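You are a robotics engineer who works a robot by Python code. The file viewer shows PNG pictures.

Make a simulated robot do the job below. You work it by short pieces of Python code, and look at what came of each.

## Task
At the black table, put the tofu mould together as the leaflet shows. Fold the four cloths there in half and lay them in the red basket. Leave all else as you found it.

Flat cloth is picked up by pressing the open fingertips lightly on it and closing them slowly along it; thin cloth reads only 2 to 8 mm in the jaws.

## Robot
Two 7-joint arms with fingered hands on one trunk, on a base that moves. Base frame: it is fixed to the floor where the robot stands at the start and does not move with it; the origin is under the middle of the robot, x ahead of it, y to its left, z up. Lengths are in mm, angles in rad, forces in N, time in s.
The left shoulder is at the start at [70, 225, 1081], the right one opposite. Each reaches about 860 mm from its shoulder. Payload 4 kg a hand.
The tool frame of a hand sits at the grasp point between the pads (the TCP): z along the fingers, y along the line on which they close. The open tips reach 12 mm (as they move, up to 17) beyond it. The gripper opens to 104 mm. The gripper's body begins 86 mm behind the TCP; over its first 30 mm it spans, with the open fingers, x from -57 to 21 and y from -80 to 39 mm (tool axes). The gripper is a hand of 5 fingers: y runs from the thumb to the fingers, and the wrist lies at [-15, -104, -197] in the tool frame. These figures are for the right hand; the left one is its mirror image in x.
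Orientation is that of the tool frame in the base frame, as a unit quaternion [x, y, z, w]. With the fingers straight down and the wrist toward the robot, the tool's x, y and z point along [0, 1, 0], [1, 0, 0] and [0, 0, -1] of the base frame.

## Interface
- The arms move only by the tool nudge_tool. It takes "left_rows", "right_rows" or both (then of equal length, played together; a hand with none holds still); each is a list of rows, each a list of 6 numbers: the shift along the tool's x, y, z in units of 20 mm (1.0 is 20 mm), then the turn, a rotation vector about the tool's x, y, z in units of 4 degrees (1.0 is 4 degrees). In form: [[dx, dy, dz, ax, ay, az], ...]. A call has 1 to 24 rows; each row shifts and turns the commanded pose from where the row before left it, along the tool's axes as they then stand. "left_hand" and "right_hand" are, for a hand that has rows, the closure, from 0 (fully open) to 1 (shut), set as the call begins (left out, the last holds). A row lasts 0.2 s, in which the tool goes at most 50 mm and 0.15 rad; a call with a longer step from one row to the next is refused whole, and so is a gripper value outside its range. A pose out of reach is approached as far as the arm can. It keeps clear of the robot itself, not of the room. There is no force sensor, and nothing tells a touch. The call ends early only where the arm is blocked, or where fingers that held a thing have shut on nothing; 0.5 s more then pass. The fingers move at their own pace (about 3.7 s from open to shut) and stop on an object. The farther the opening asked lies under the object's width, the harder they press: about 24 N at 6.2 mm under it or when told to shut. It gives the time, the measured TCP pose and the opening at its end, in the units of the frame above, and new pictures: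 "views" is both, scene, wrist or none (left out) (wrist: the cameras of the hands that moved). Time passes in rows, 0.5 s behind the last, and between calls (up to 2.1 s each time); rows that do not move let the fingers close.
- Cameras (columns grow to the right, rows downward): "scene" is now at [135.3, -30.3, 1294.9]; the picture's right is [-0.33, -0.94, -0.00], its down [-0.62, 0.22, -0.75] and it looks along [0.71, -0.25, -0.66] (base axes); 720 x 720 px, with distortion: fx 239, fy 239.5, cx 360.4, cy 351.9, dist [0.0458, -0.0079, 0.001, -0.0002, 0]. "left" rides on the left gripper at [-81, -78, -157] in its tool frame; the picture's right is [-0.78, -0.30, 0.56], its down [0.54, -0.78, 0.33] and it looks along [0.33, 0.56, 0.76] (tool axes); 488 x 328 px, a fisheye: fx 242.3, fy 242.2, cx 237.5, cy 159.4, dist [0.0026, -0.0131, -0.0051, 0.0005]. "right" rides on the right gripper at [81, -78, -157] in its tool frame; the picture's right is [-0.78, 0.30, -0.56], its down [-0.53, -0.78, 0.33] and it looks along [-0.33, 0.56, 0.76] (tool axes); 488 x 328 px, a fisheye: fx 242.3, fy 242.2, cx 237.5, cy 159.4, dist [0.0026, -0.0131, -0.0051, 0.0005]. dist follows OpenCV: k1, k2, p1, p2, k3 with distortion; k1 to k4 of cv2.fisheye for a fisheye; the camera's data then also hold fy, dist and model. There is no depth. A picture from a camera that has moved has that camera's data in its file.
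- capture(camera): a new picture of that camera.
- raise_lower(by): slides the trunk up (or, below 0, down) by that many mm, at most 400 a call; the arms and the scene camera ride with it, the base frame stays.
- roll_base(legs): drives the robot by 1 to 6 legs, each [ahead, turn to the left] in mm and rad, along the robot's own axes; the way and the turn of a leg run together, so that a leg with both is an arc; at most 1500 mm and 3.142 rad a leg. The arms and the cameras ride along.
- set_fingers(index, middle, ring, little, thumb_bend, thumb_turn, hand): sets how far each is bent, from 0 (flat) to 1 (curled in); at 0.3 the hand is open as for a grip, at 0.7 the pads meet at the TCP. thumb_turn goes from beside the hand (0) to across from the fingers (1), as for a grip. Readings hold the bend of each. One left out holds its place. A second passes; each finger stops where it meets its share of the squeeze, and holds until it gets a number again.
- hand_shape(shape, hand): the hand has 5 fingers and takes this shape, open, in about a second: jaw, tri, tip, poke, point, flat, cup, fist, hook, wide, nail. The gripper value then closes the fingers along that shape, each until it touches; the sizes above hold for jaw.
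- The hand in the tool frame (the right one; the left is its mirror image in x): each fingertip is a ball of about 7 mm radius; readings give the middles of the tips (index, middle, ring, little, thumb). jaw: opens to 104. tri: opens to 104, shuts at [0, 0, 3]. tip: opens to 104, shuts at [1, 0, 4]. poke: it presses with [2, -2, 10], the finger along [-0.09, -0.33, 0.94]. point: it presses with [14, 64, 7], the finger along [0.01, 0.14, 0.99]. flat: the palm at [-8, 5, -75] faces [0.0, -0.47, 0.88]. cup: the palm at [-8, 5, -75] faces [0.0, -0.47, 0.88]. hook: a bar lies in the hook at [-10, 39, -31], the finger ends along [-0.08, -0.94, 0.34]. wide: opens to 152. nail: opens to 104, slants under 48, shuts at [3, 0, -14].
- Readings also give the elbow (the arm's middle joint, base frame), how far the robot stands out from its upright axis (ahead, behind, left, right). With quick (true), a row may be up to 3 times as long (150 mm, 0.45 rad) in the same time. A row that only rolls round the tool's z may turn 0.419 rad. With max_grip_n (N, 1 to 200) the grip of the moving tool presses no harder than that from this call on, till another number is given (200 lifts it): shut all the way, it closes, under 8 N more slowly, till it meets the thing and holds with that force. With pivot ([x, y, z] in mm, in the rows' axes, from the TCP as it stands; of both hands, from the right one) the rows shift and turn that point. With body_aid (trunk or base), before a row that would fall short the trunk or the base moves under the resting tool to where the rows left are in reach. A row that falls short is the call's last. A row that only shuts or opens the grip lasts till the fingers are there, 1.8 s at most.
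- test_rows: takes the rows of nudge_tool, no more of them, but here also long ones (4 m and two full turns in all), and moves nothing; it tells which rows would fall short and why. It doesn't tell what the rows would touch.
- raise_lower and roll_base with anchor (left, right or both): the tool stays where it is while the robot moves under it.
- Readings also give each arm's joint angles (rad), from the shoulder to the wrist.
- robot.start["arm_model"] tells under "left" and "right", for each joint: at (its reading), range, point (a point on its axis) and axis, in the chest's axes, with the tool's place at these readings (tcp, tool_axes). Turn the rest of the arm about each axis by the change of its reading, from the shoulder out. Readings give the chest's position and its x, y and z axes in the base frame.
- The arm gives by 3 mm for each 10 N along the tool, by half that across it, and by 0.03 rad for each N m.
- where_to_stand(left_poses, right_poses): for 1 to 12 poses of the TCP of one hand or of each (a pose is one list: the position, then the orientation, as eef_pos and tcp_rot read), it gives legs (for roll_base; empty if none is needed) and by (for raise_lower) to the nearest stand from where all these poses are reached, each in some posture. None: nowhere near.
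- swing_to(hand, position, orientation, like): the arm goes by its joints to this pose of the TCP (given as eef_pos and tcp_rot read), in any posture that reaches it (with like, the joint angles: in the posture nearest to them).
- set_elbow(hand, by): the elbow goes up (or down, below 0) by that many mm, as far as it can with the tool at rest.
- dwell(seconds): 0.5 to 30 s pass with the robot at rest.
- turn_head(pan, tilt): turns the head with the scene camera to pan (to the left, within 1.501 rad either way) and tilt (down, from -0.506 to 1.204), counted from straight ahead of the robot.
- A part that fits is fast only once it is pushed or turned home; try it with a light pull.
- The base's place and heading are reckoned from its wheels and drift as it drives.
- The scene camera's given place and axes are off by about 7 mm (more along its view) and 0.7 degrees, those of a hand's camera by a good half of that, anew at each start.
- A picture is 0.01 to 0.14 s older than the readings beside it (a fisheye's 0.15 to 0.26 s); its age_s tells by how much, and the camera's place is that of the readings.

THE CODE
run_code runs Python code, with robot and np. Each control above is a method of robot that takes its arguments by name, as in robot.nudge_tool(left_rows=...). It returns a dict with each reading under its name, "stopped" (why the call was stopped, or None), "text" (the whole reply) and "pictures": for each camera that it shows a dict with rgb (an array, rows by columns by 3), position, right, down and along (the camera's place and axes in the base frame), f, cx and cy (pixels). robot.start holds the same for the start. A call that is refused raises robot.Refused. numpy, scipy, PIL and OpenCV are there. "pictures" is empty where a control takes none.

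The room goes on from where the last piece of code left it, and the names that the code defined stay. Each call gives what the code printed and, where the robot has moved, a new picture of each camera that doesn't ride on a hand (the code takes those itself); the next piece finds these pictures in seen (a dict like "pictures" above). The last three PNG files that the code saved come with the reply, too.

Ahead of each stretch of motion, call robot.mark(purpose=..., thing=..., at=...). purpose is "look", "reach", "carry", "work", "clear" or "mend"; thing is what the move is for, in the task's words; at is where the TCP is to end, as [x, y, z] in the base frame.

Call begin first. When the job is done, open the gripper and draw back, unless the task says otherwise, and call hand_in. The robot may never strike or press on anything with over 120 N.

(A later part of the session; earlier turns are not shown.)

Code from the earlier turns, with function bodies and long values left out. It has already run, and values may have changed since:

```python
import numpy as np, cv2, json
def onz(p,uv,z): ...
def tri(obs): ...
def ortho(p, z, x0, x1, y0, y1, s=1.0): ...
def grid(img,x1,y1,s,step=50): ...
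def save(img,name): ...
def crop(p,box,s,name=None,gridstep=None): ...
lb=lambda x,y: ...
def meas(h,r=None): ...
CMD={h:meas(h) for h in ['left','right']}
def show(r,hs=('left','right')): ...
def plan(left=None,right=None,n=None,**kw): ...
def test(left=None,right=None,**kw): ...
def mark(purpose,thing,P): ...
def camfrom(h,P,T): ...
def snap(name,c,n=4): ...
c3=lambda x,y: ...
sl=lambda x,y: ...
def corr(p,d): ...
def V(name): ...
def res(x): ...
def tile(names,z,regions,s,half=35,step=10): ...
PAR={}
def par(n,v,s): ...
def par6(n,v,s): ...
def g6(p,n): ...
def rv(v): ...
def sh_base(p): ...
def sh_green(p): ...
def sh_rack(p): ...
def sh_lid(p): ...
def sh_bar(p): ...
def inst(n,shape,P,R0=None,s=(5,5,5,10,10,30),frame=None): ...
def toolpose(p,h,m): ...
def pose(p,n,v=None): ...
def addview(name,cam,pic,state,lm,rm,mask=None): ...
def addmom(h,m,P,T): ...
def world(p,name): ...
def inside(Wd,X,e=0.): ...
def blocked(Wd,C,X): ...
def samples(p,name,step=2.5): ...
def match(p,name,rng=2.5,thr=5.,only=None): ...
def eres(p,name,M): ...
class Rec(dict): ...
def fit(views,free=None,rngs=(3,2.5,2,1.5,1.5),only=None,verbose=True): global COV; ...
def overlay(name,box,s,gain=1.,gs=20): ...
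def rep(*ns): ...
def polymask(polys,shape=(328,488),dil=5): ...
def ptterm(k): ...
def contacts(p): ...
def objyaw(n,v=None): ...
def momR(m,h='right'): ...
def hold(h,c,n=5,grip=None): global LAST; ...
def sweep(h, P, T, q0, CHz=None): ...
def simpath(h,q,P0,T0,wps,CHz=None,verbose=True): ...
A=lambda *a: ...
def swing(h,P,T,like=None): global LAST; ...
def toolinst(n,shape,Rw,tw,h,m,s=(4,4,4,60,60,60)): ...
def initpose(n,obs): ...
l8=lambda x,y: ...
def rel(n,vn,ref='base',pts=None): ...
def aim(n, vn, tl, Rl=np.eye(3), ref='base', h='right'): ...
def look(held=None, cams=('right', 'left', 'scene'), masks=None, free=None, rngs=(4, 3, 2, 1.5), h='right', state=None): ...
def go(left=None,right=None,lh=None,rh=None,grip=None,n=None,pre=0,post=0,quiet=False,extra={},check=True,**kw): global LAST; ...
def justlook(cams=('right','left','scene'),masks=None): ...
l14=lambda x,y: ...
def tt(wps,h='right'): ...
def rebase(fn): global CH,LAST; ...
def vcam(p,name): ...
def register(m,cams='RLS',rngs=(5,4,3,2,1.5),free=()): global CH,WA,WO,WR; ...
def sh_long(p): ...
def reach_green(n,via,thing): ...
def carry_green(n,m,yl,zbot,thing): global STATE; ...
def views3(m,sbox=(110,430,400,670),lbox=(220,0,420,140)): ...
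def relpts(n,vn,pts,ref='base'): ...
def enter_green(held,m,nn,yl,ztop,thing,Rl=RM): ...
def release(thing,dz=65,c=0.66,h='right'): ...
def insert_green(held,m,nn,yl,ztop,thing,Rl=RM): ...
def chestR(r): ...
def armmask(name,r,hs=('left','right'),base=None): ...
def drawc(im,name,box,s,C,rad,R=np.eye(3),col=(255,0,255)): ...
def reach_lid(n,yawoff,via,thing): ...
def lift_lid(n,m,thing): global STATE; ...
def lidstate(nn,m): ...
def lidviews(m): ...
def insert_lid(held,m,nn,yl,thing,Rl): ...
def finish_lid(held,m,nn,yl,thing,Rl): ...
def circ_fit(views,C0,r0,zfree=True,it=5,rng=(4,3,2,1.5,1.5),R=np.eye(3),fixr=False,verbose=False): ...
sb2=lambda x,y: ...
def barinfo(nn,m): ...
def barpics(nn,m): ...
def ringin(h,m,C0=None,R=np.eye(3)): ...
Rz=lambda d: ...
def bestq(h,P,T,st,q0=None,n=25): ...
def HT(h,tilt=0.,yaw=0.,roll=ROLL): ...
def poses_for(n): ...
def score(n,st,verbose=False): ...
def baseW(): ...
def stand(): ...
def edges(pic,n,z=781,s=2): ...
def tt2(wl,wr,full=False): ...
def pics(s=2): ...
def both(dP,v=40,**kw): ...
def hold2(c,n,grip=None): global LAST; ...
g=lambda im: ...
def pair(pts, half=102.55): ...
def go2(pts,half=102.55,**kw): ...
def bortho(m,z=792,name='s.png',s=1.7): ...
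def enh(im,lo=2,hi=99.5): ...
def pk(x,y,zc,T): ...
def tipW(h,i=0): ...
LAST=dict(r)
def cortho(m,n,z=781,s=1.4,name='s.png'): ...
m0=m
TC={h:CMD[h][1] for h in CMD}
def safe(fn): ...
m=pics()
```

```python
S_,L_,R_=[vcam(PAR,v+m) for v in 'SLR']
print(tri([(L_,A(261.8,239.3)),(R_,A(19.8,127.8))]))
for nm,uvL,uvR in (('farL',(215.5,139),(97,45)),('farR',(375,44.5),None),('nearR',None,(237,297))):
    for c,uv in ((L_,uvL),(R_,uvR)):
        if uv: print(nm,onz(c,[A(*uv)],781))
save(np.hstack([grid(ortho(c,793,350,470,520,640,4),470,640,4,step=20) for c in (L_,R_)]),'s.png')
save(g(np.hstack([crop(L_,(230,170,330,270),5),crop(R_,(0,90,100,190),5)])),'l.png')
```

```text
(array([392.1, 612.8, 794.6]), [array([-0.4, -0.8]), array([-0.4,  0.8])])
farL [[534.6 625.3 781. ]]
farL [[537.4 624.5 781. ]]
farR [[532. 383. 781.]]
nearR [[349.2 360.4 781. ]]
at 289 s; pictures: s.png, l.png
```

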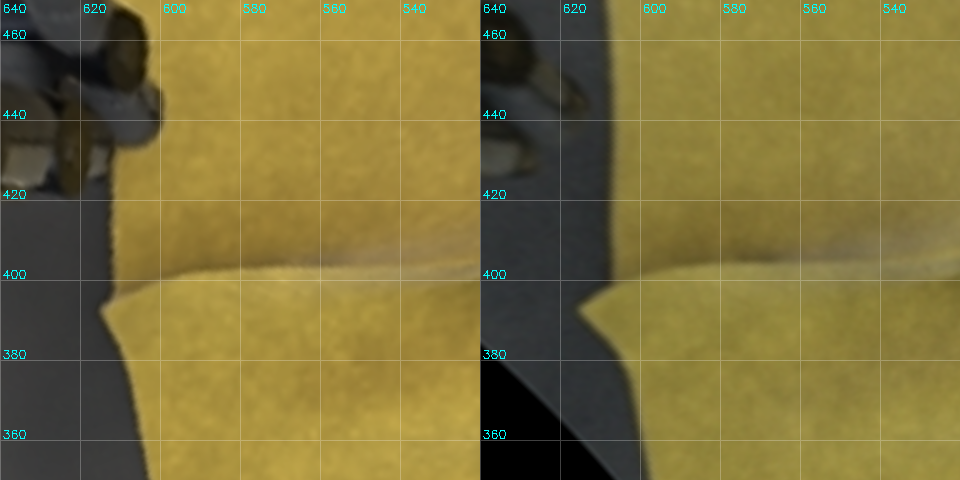

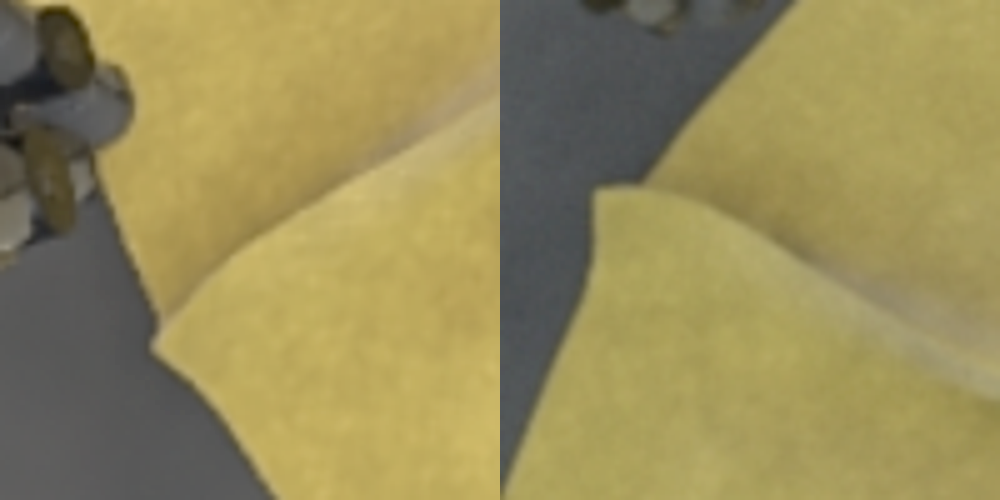

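```python
mark("mend","yellow cloth",A(408,586,790))
TLc=HT('left',-1.5,0,7.5); TRc=HT('right',-1,-1.8,15); PR=CMD['right'][0]
r=safe(lambda: go(left=[(A(410,590,822),TLc,7),(A(408,586,805),TLc,7),(A(408,586,789.7),TLc,6)],right=[(PR,TRc),(PR+[0,0,0.01],TRc,0.002)],lh=0.45,pre=2,post=1))
print(LAST['left_fingertips'])
m=pics(); cortho(m,'yellow')
```

```text
t 293.6 stopped None
left P [409.  585.2 792.8] err [ 1.  -0.8  3.1] rot err(deg,W) [-0.19, 0.46, -0.04] open 58.3 q [0.57, 1.41, -1.6, 2.28, -0.18, -0.73, 1.72] elbow [ 176.  844. 1168.]
right P [415.  414.8 830.8] err [ 0.8  0.2 -1.1] rot err(deg,W) [-0.07, -0.09, 0.07] open 0.0 q [1.01, 0.06, -1.94, 2.02, 0.22, -1.71, 2.25] elbow [ 465.   88. 1048.]
[[-7.7, 36.1, 4.1], [8.0, 34.9, 4.2], [25.0, -7.2, -54.3], [35.7, -7.6, -62.3], [0.3, -36.0, 2.9]]
at 294 s; pictures: scene, l.png, r.png, s.png
```

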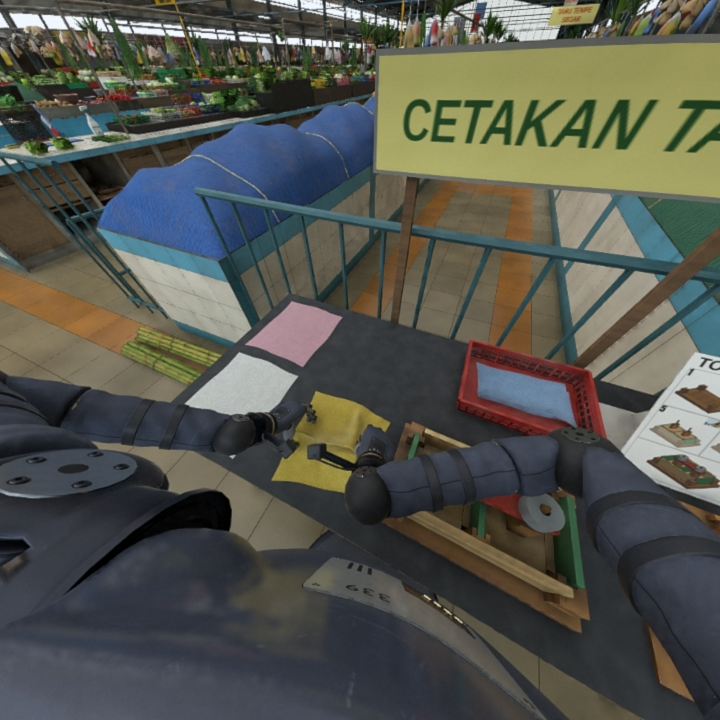

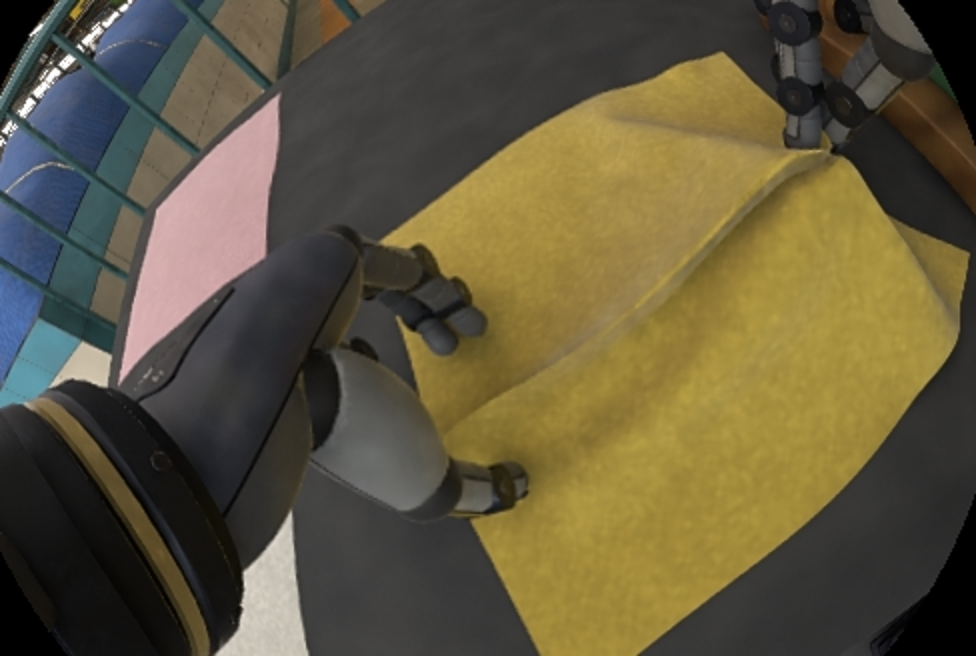

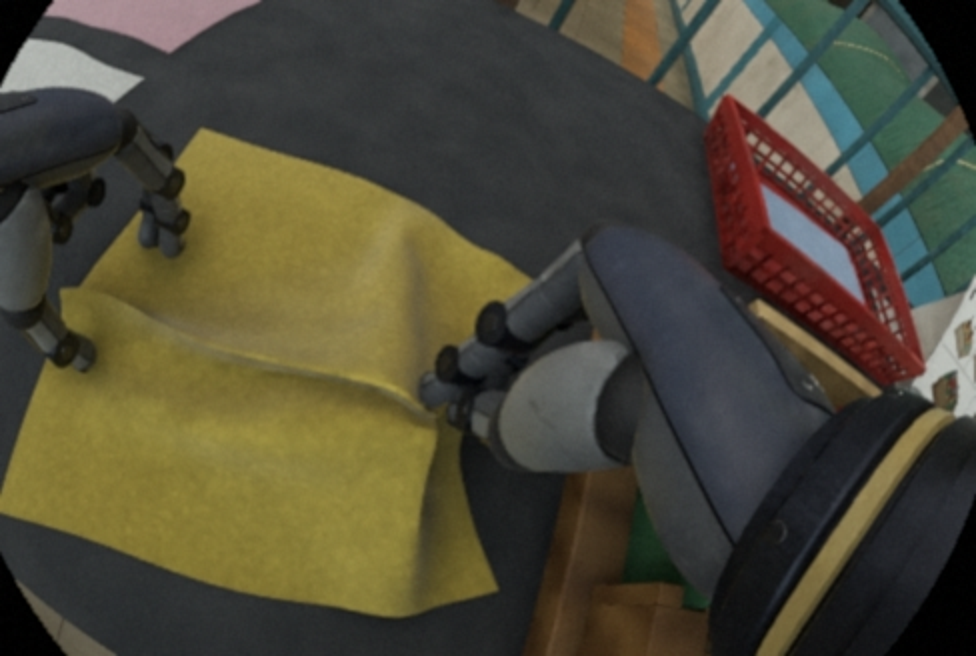

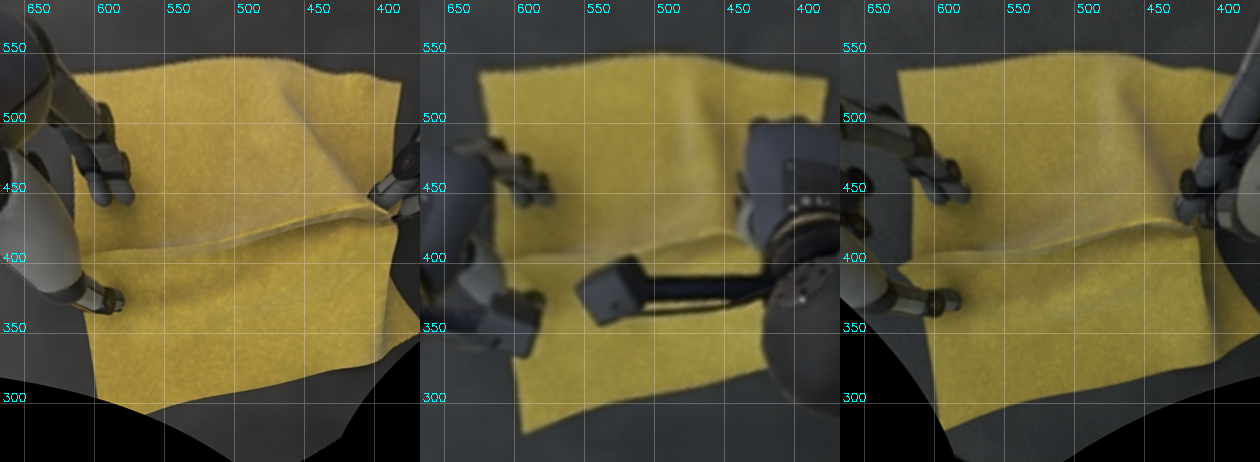

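```python
r=hold('left',1.0,12)
if r['stopped']:
    for h in CMD: CMD[h]=meas(h)
m=pics(); cortho(m,'yellow')
```

```text
t 298.5 stopped None
left P [407.  584.5 791.3] err [-1.  -1.5  1.6] rot err(deg,W) [-0.23, 0.15, 0.05] open 6.1 q [0.56, 1.4, -1.6, 2.28, -0.19, -0.73, 1.73] elbow [ 176.  844. 1167.]
[[-7.9, -2.1, 3.2], [9.3, 5.8, -0.1], [24.7, -3.7, -65.9], [37.3, -6.1, -71.5], [-1.4, -13.8, 2.2]] [0.71, 0.71, 1.0, 1.0, 0.62, 1.0]
at 299 s; pictures: scene, l.png, r.png, s.png
```

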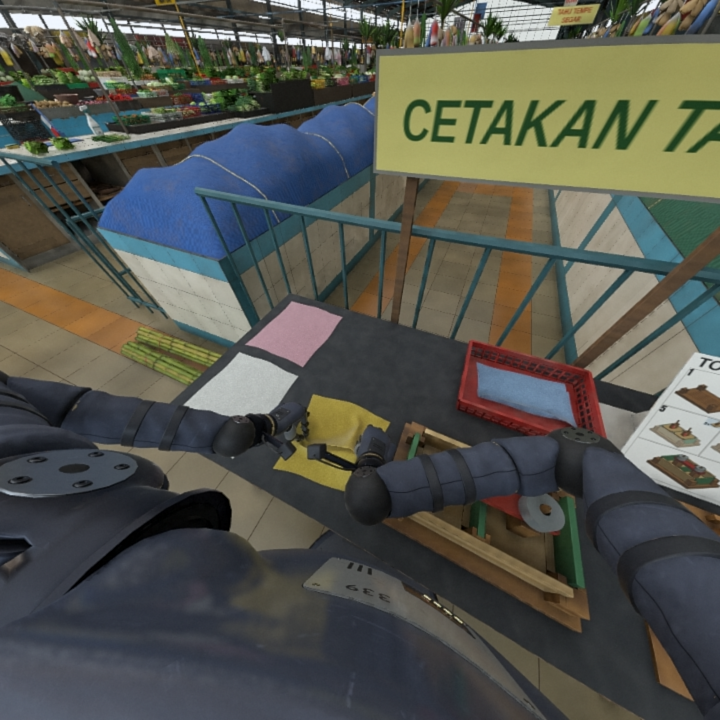

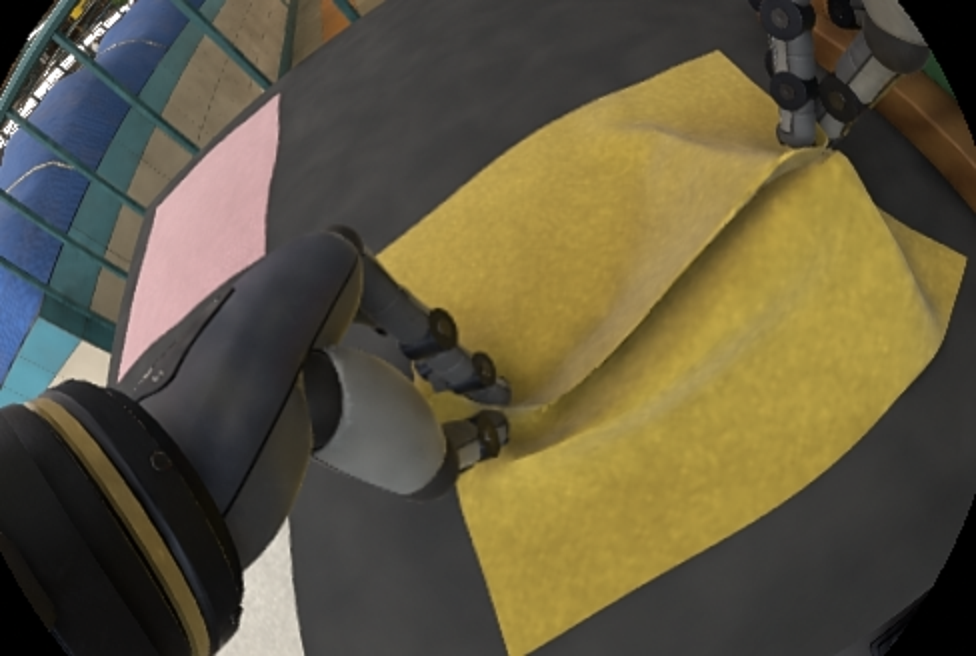

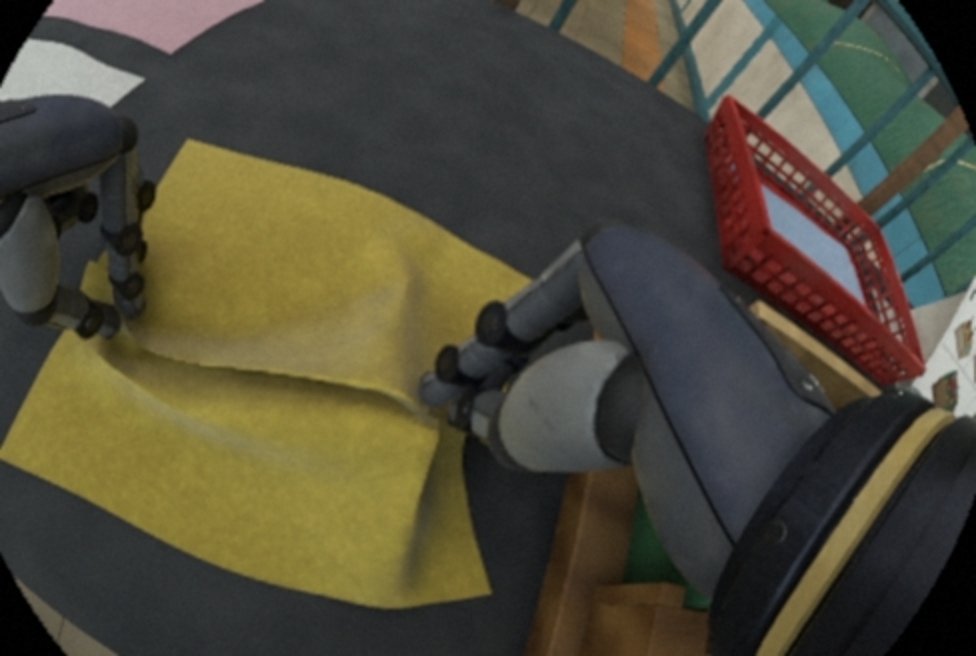

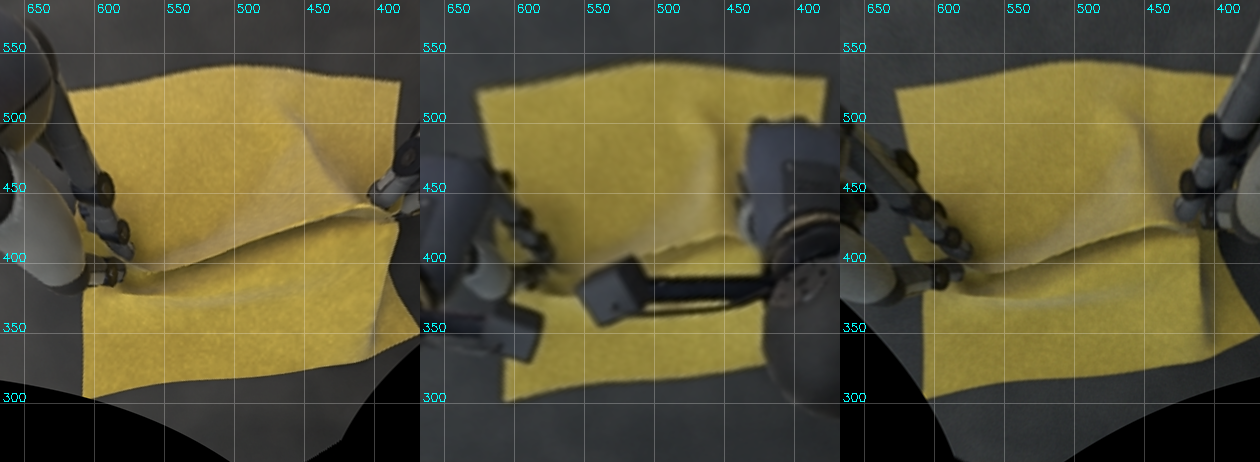

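```python
mark("work","yellow cloth",A(520,415,985))
ROLL=8.5; HALF=93
wl,wr=pair([(430,508,880,-1,0,20),(470,510,945,-3,0,25),(540,510,990,-6,0,30)],HALF)
wl=[(A(410,595,832),HT('left',-1,0,ROLL),14)]+wl; wr=[(A(414,413,836),HT('right',-1,0,13),1.6)]+wr
hs,ps,rows,N=plan(left=wl,right=wr); print([int(np.linalg.norm((a[0]+a[1]@A(-95,-80,-165))-(b[0]+b[1]@A(95,-80,-165)))) for a,b in zip(ps['left'],ps['right'])])
r=safe(lambda: go(left=wl,right=wr,post=2)); print(LAST['left_fingertips'],LAST['right_fingertips'])
m=pics(); save(crop(vcam(PAR,'S'+m),(250,280,450,450),5),'s.png')
```

```text
[66, 60, 58, 55, 51, 47, 47, 47, 46, 46, 46, 46, 46]
t 301.8 stopped None
left P [540.3 601.1 990.6] err [ 0.3 -1.9  0.6] rot err(deg,W) [-0.13, 0.09, -0.06] open 4.6 q [0.96, 1.47, -1.15, 2.32, 0.86, -0.88, 1.04] elbow [ 183.  848. 1206.]
right P [540.7 418.9 989.7] err [ 0.7  1.9 -0.3] rot err(deg,W) [0.18, 0.16, 0.07] open 0.0 q [1.34, 0.1, -1.57, 1.98, 0.59, -1.76, 1.88] elbow [ 511.   78. 1153.]
[[-7.8, 0.0, 3.1], [8.9, 5.0, 0.4], [24.7, -3.7, -65.9], [37.3, -6.1, -71.5], [-0.2, -12.3, 1.0]] [[11.5, 1.7, 4.7], [-9.2, 12.8, 3.1], [-24.6, -4.8, -65.6], [-37.2, -5.9, -70.5], [-3.2, 0.2, 1.7]]
at 303 s; pictures: scene, l.png, r.png, s.png
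```

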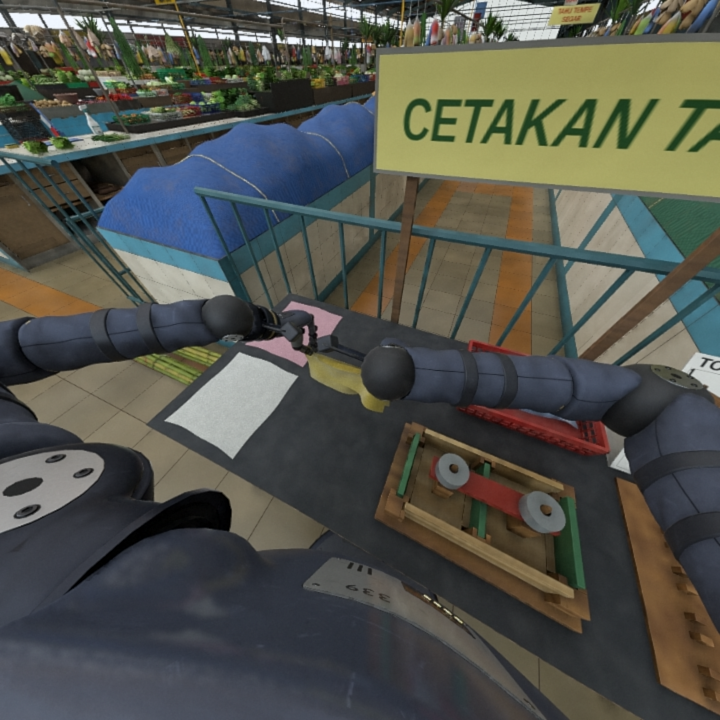

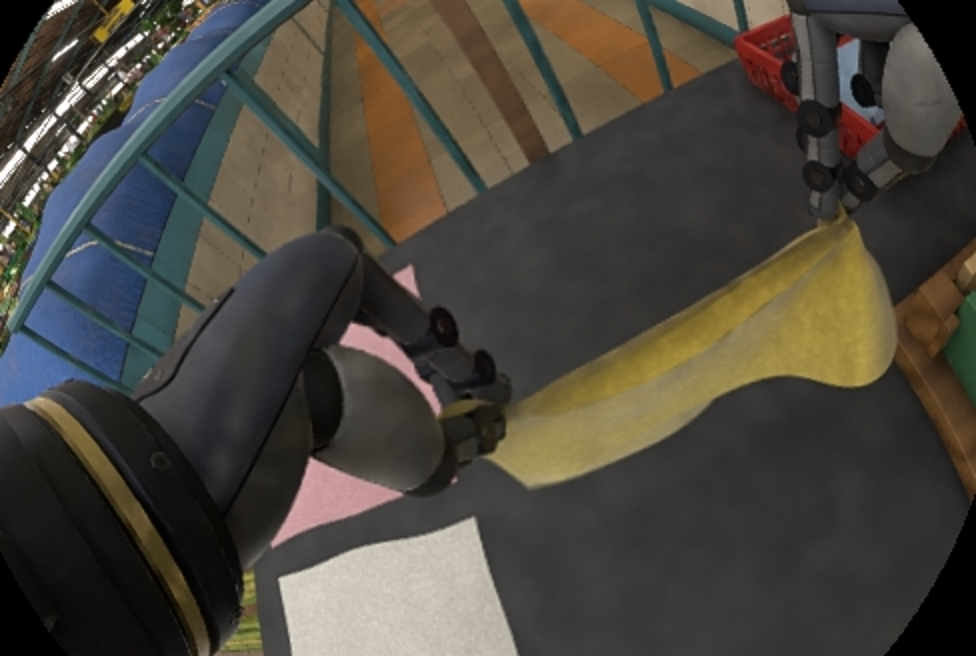

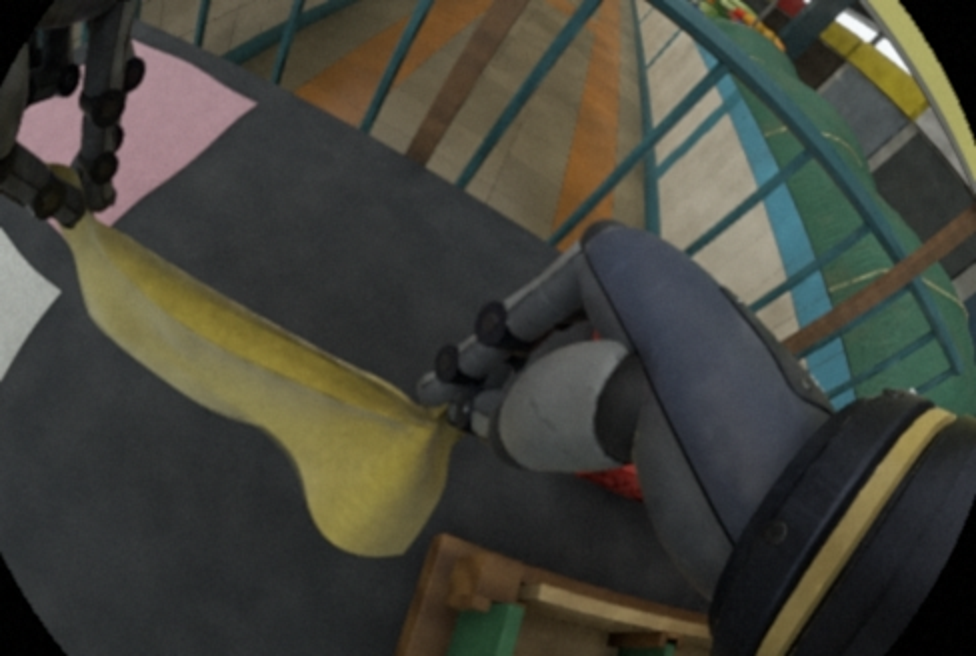

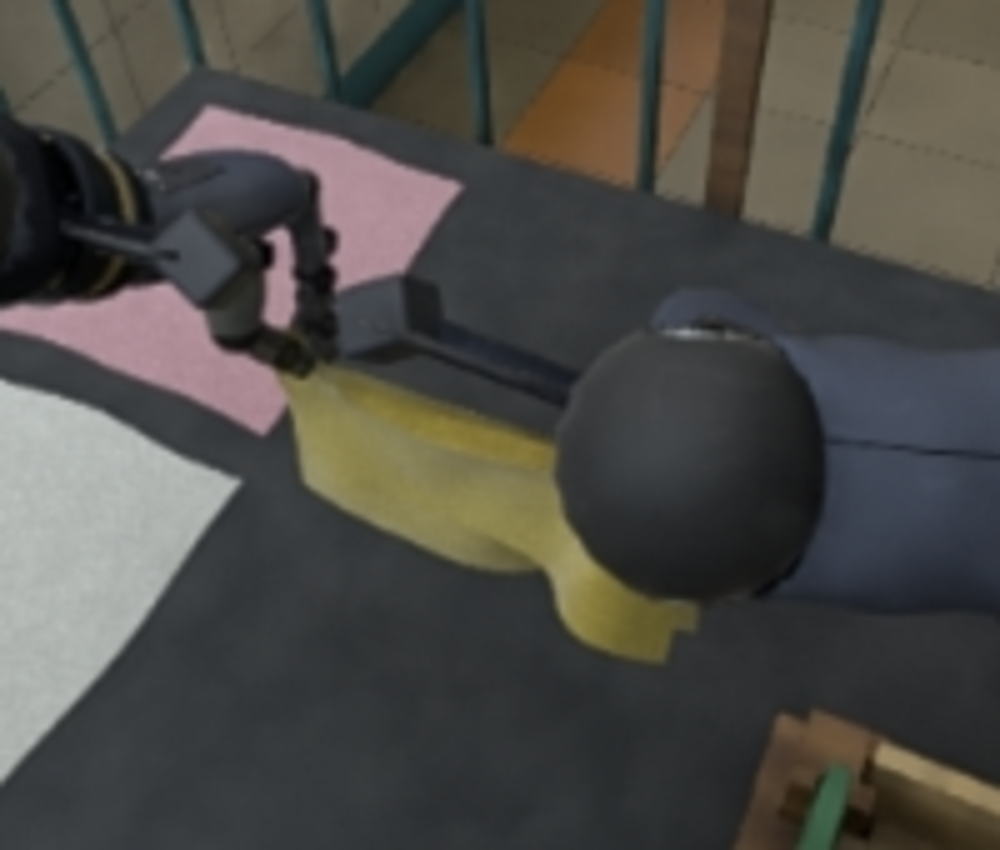

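```python
ROLL=9.5; HALF=89; YB=60
mark("carry","yellow cloth",A(715,YB-HALF,812))
r=safe(lambda: go2([(560,505,995,-7,0,12),(700,400,1012,-14,0),(790,200,1015,-27,0),(828,YB,1008,-36,0,30),(842,YB,962,-40,0,18)],HALF,post=2))
m=pics(); save(crop(vcam(PAR,'S'+m),(420,290,640,480),4.5),'s.png')
```

```text
t 307.1 stopped stopped in row 20 (right hand): the arm was blocked; the commanded pose is now the measured one
left P [831.2 149.2 995.6] err [-10.8   0.2  33.6] rot err(deg,W) [-0.08, 3.22, 0.02] open 4.3 q [1.22, -0.2, -1.49, 0.92, -0.09, -0.92, 1.61] elbow [ 464.  455. 1122.]
right P [831.8 -25.7 995.2] err [-10.2   3.3  33.2] rot err(deg,W) [0.15, 3.14, 0.09] open 0.0 q [1.15, 1.1, -1.43, 1.53, -0.06, -0.36, 1.68] elbow [ 363. -204. 1165.]
!! ended early: stopped in row 20 (right hand): the arm was blocked; the commanded pose is now the measured one
at 308 s; pictures: scene, l.png, r.png, s.png
```

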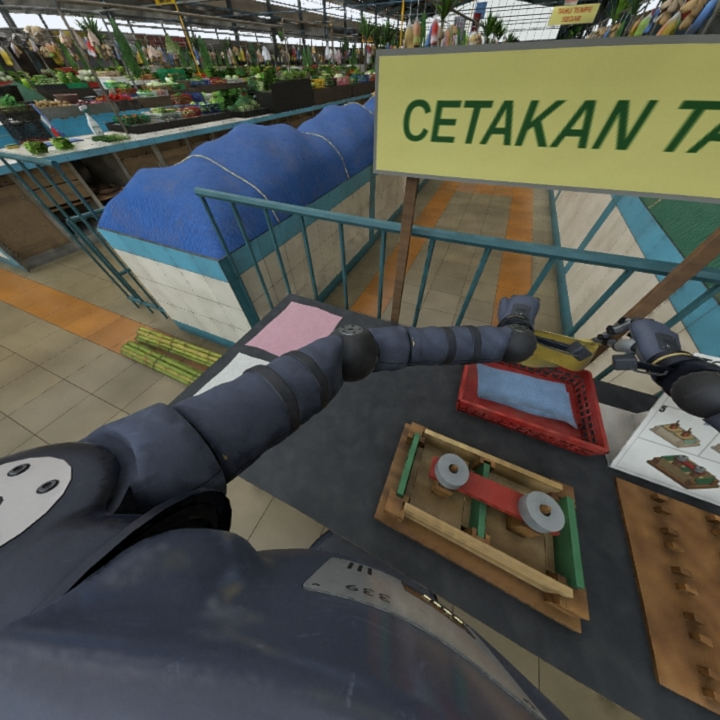

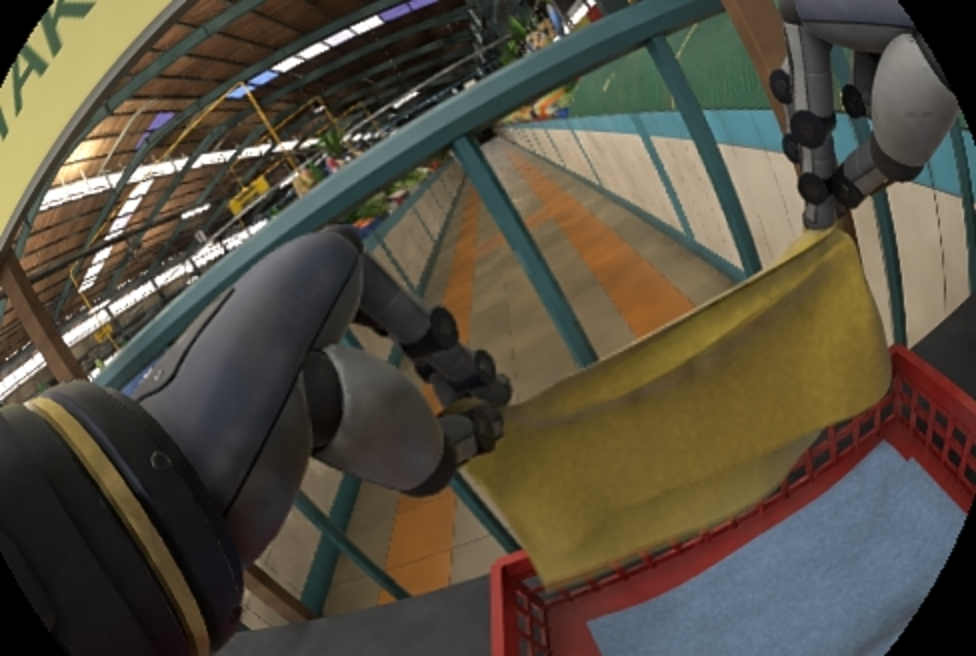

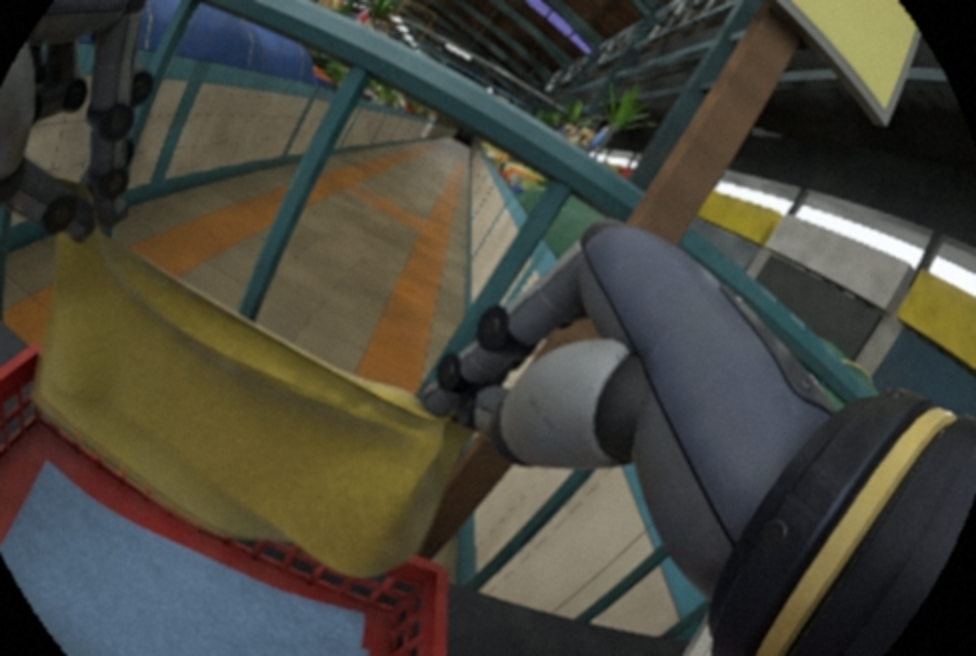

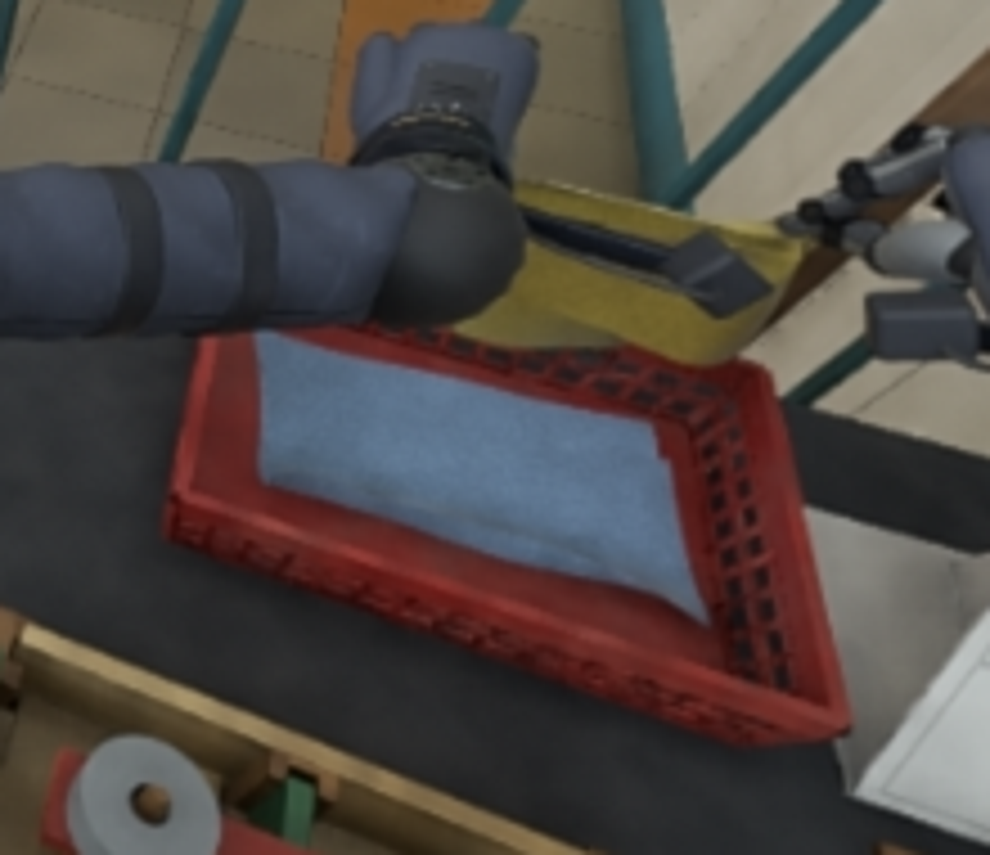

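```python
S_,L_,R_=[vcam(PAR,v+m) for v in 'SLR']
print(tri([(L_,A(273.3,293.3)),(R_,A(16.3,200.8))]))
print(CMD['left'][0],CMD['right'][0])
save(np.hstack([crop(vcam(PAR,'S'+m0),(590,330,720,500),4),crop(S_,(590,330,720,500),4)]),'s.png')
save(g(crop(L_,(220,90,470,320),4,gridstep=20)),'l.png'); save(g(crop(R_,(0,90,250,320),4,gridstep=20)),'r.png')
```

```text
(array([839.5, 184. , 848.6]), [array([0.8, 1.5]), array([ 0.6, -1.6])])
[831.2 149.2 995.6] [831.8 -25.7 995.2]
at 308 s; pictures: s.png, l.png, r.png
```

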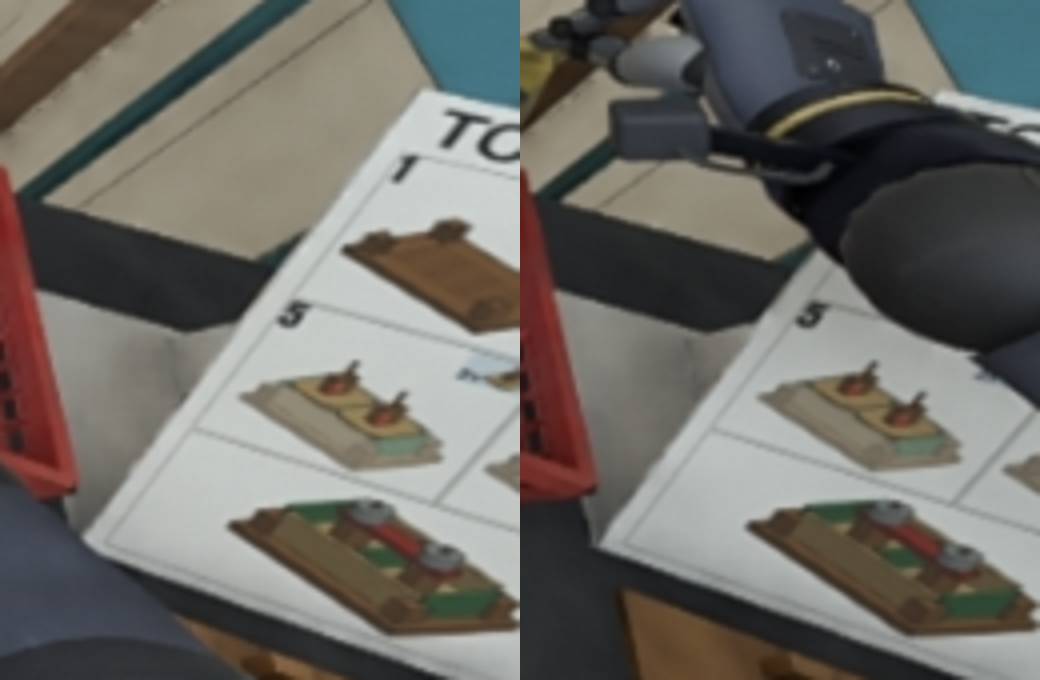

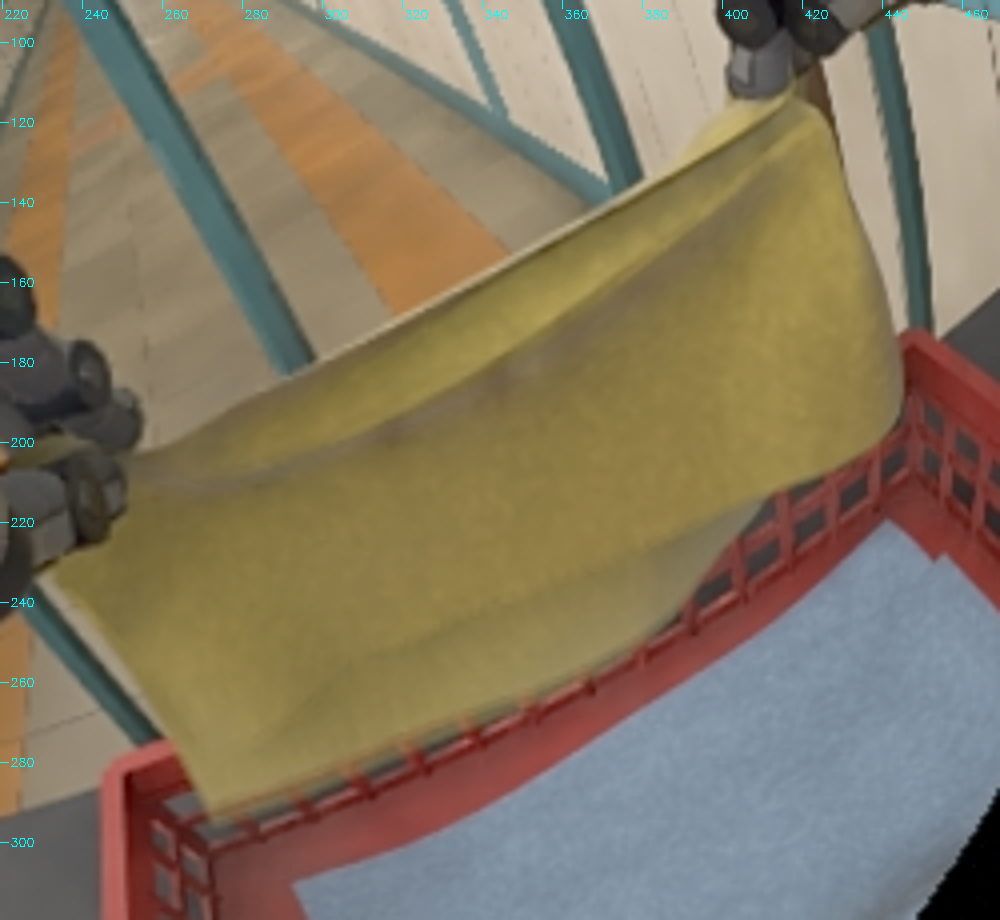

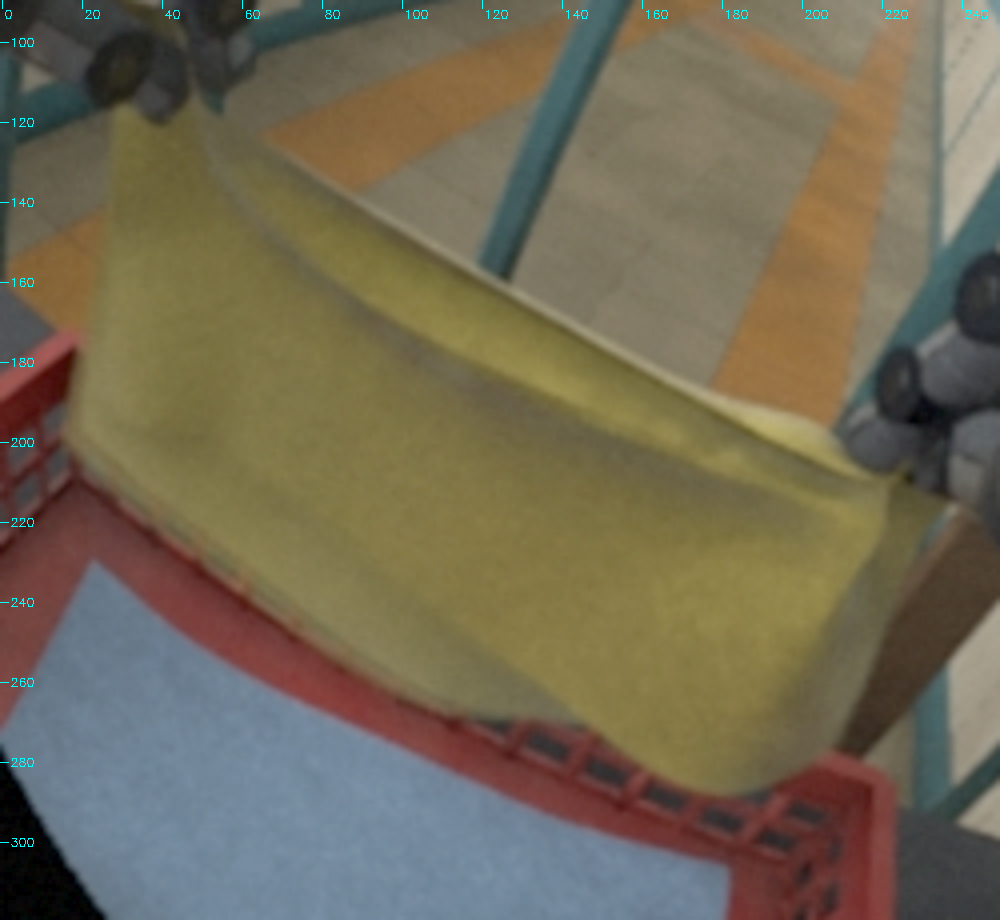

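```python
ROLL=11; HALF=85.5
r=safe(lambda: go2([(842,YB,945,-40,0,16),(825,YB,915,-37,0,12),(780,YB,872,-24,0,12)],HALF,post=2))
m=pics(); save(crop(vcam(PAR,'S'+m),(420,290,640,480),4.5),'s.png')
```

```text
t 312.5 stopped None
left P [781.3 146.5 871.6] err [ 1.3  1.  -0.4] rot err(deg,W) [-0.14, -0.36, -0.04] open 4.3 q [1.05, -0.2, -1.52, 0.88, -0.03, -0.86, 1.62] elbow [ 442.  452. 1073.]
right P [781.2 -26.2 871.8] err [ 1.2 -0.7 -0.2] rot err(deg,W) [-0.15, -0.15, -0.0] open 0.0 q [1.03, 1.08, -1.52, 1.48, -0.02, -0.32, 1.71] elbow [ 358. -200. 1142.]
at 313 s; pictures: scene, l.png, r.png, s.png
```

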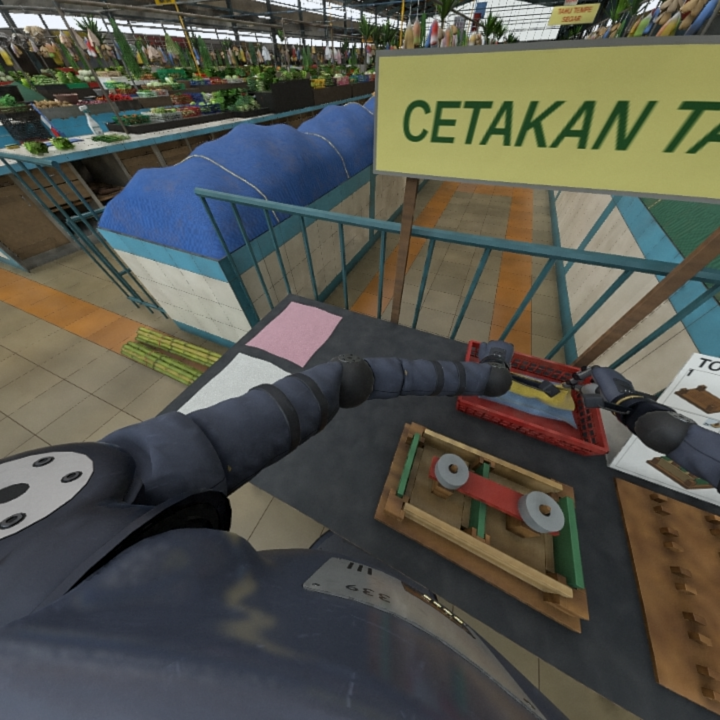

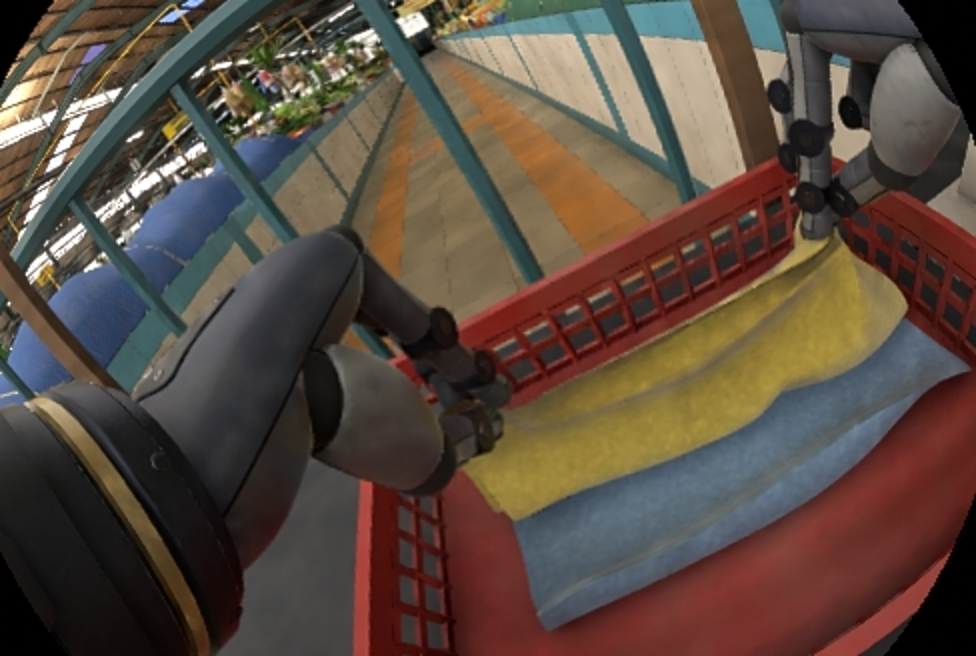

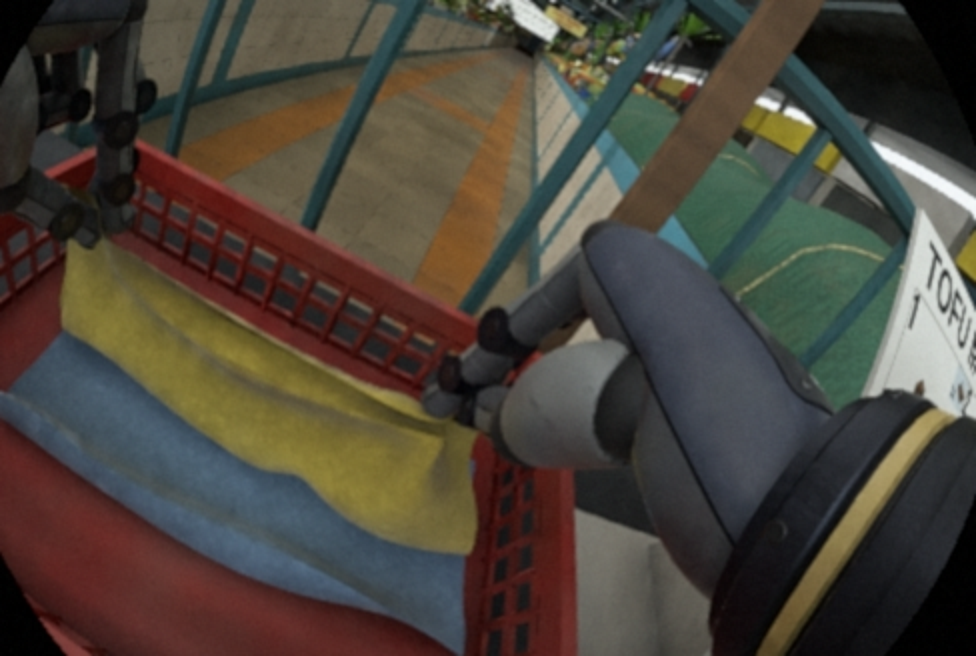

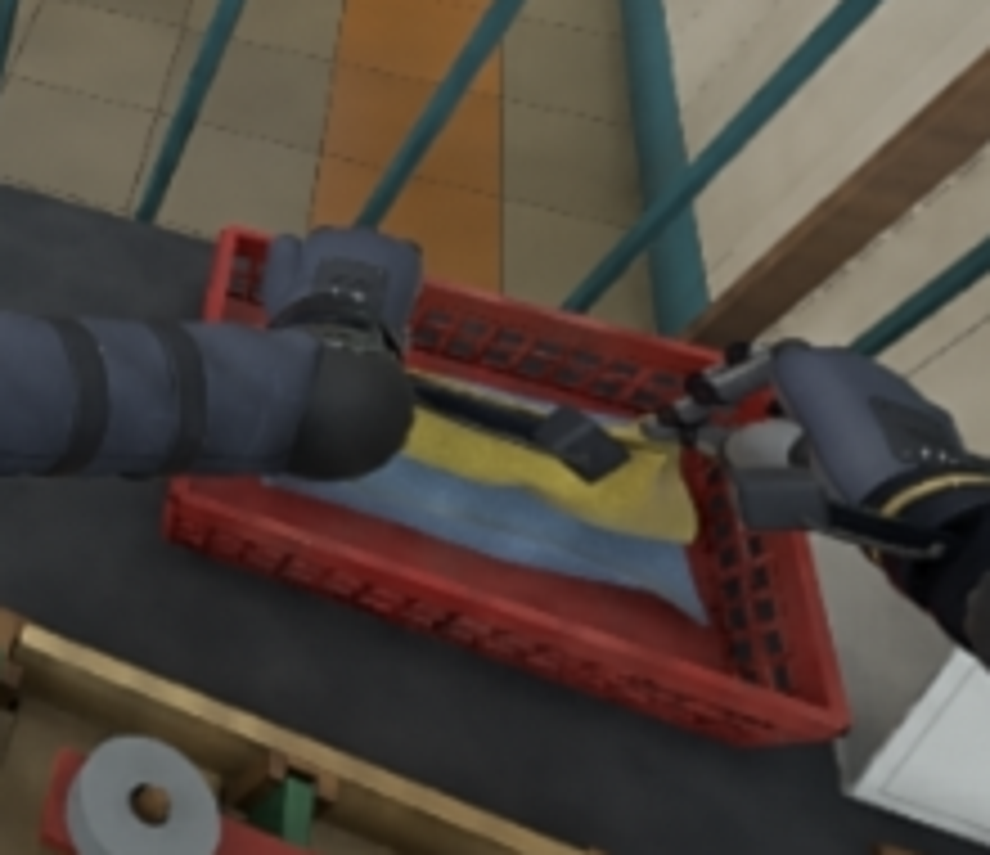

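```python
S_,L_,R_=[vcam(PAR,v+m) for v in 'SLR']
bortho(m,792)
save(g(crop(L_,(220,90,470,320),4,gridstep=20)),'l.png'); save(g(crop(R_,(0,90,250,320),4,gridstep=20)),'r.png')
```

```text
at 313 s; pictures: s.png, l.png, r.png
```

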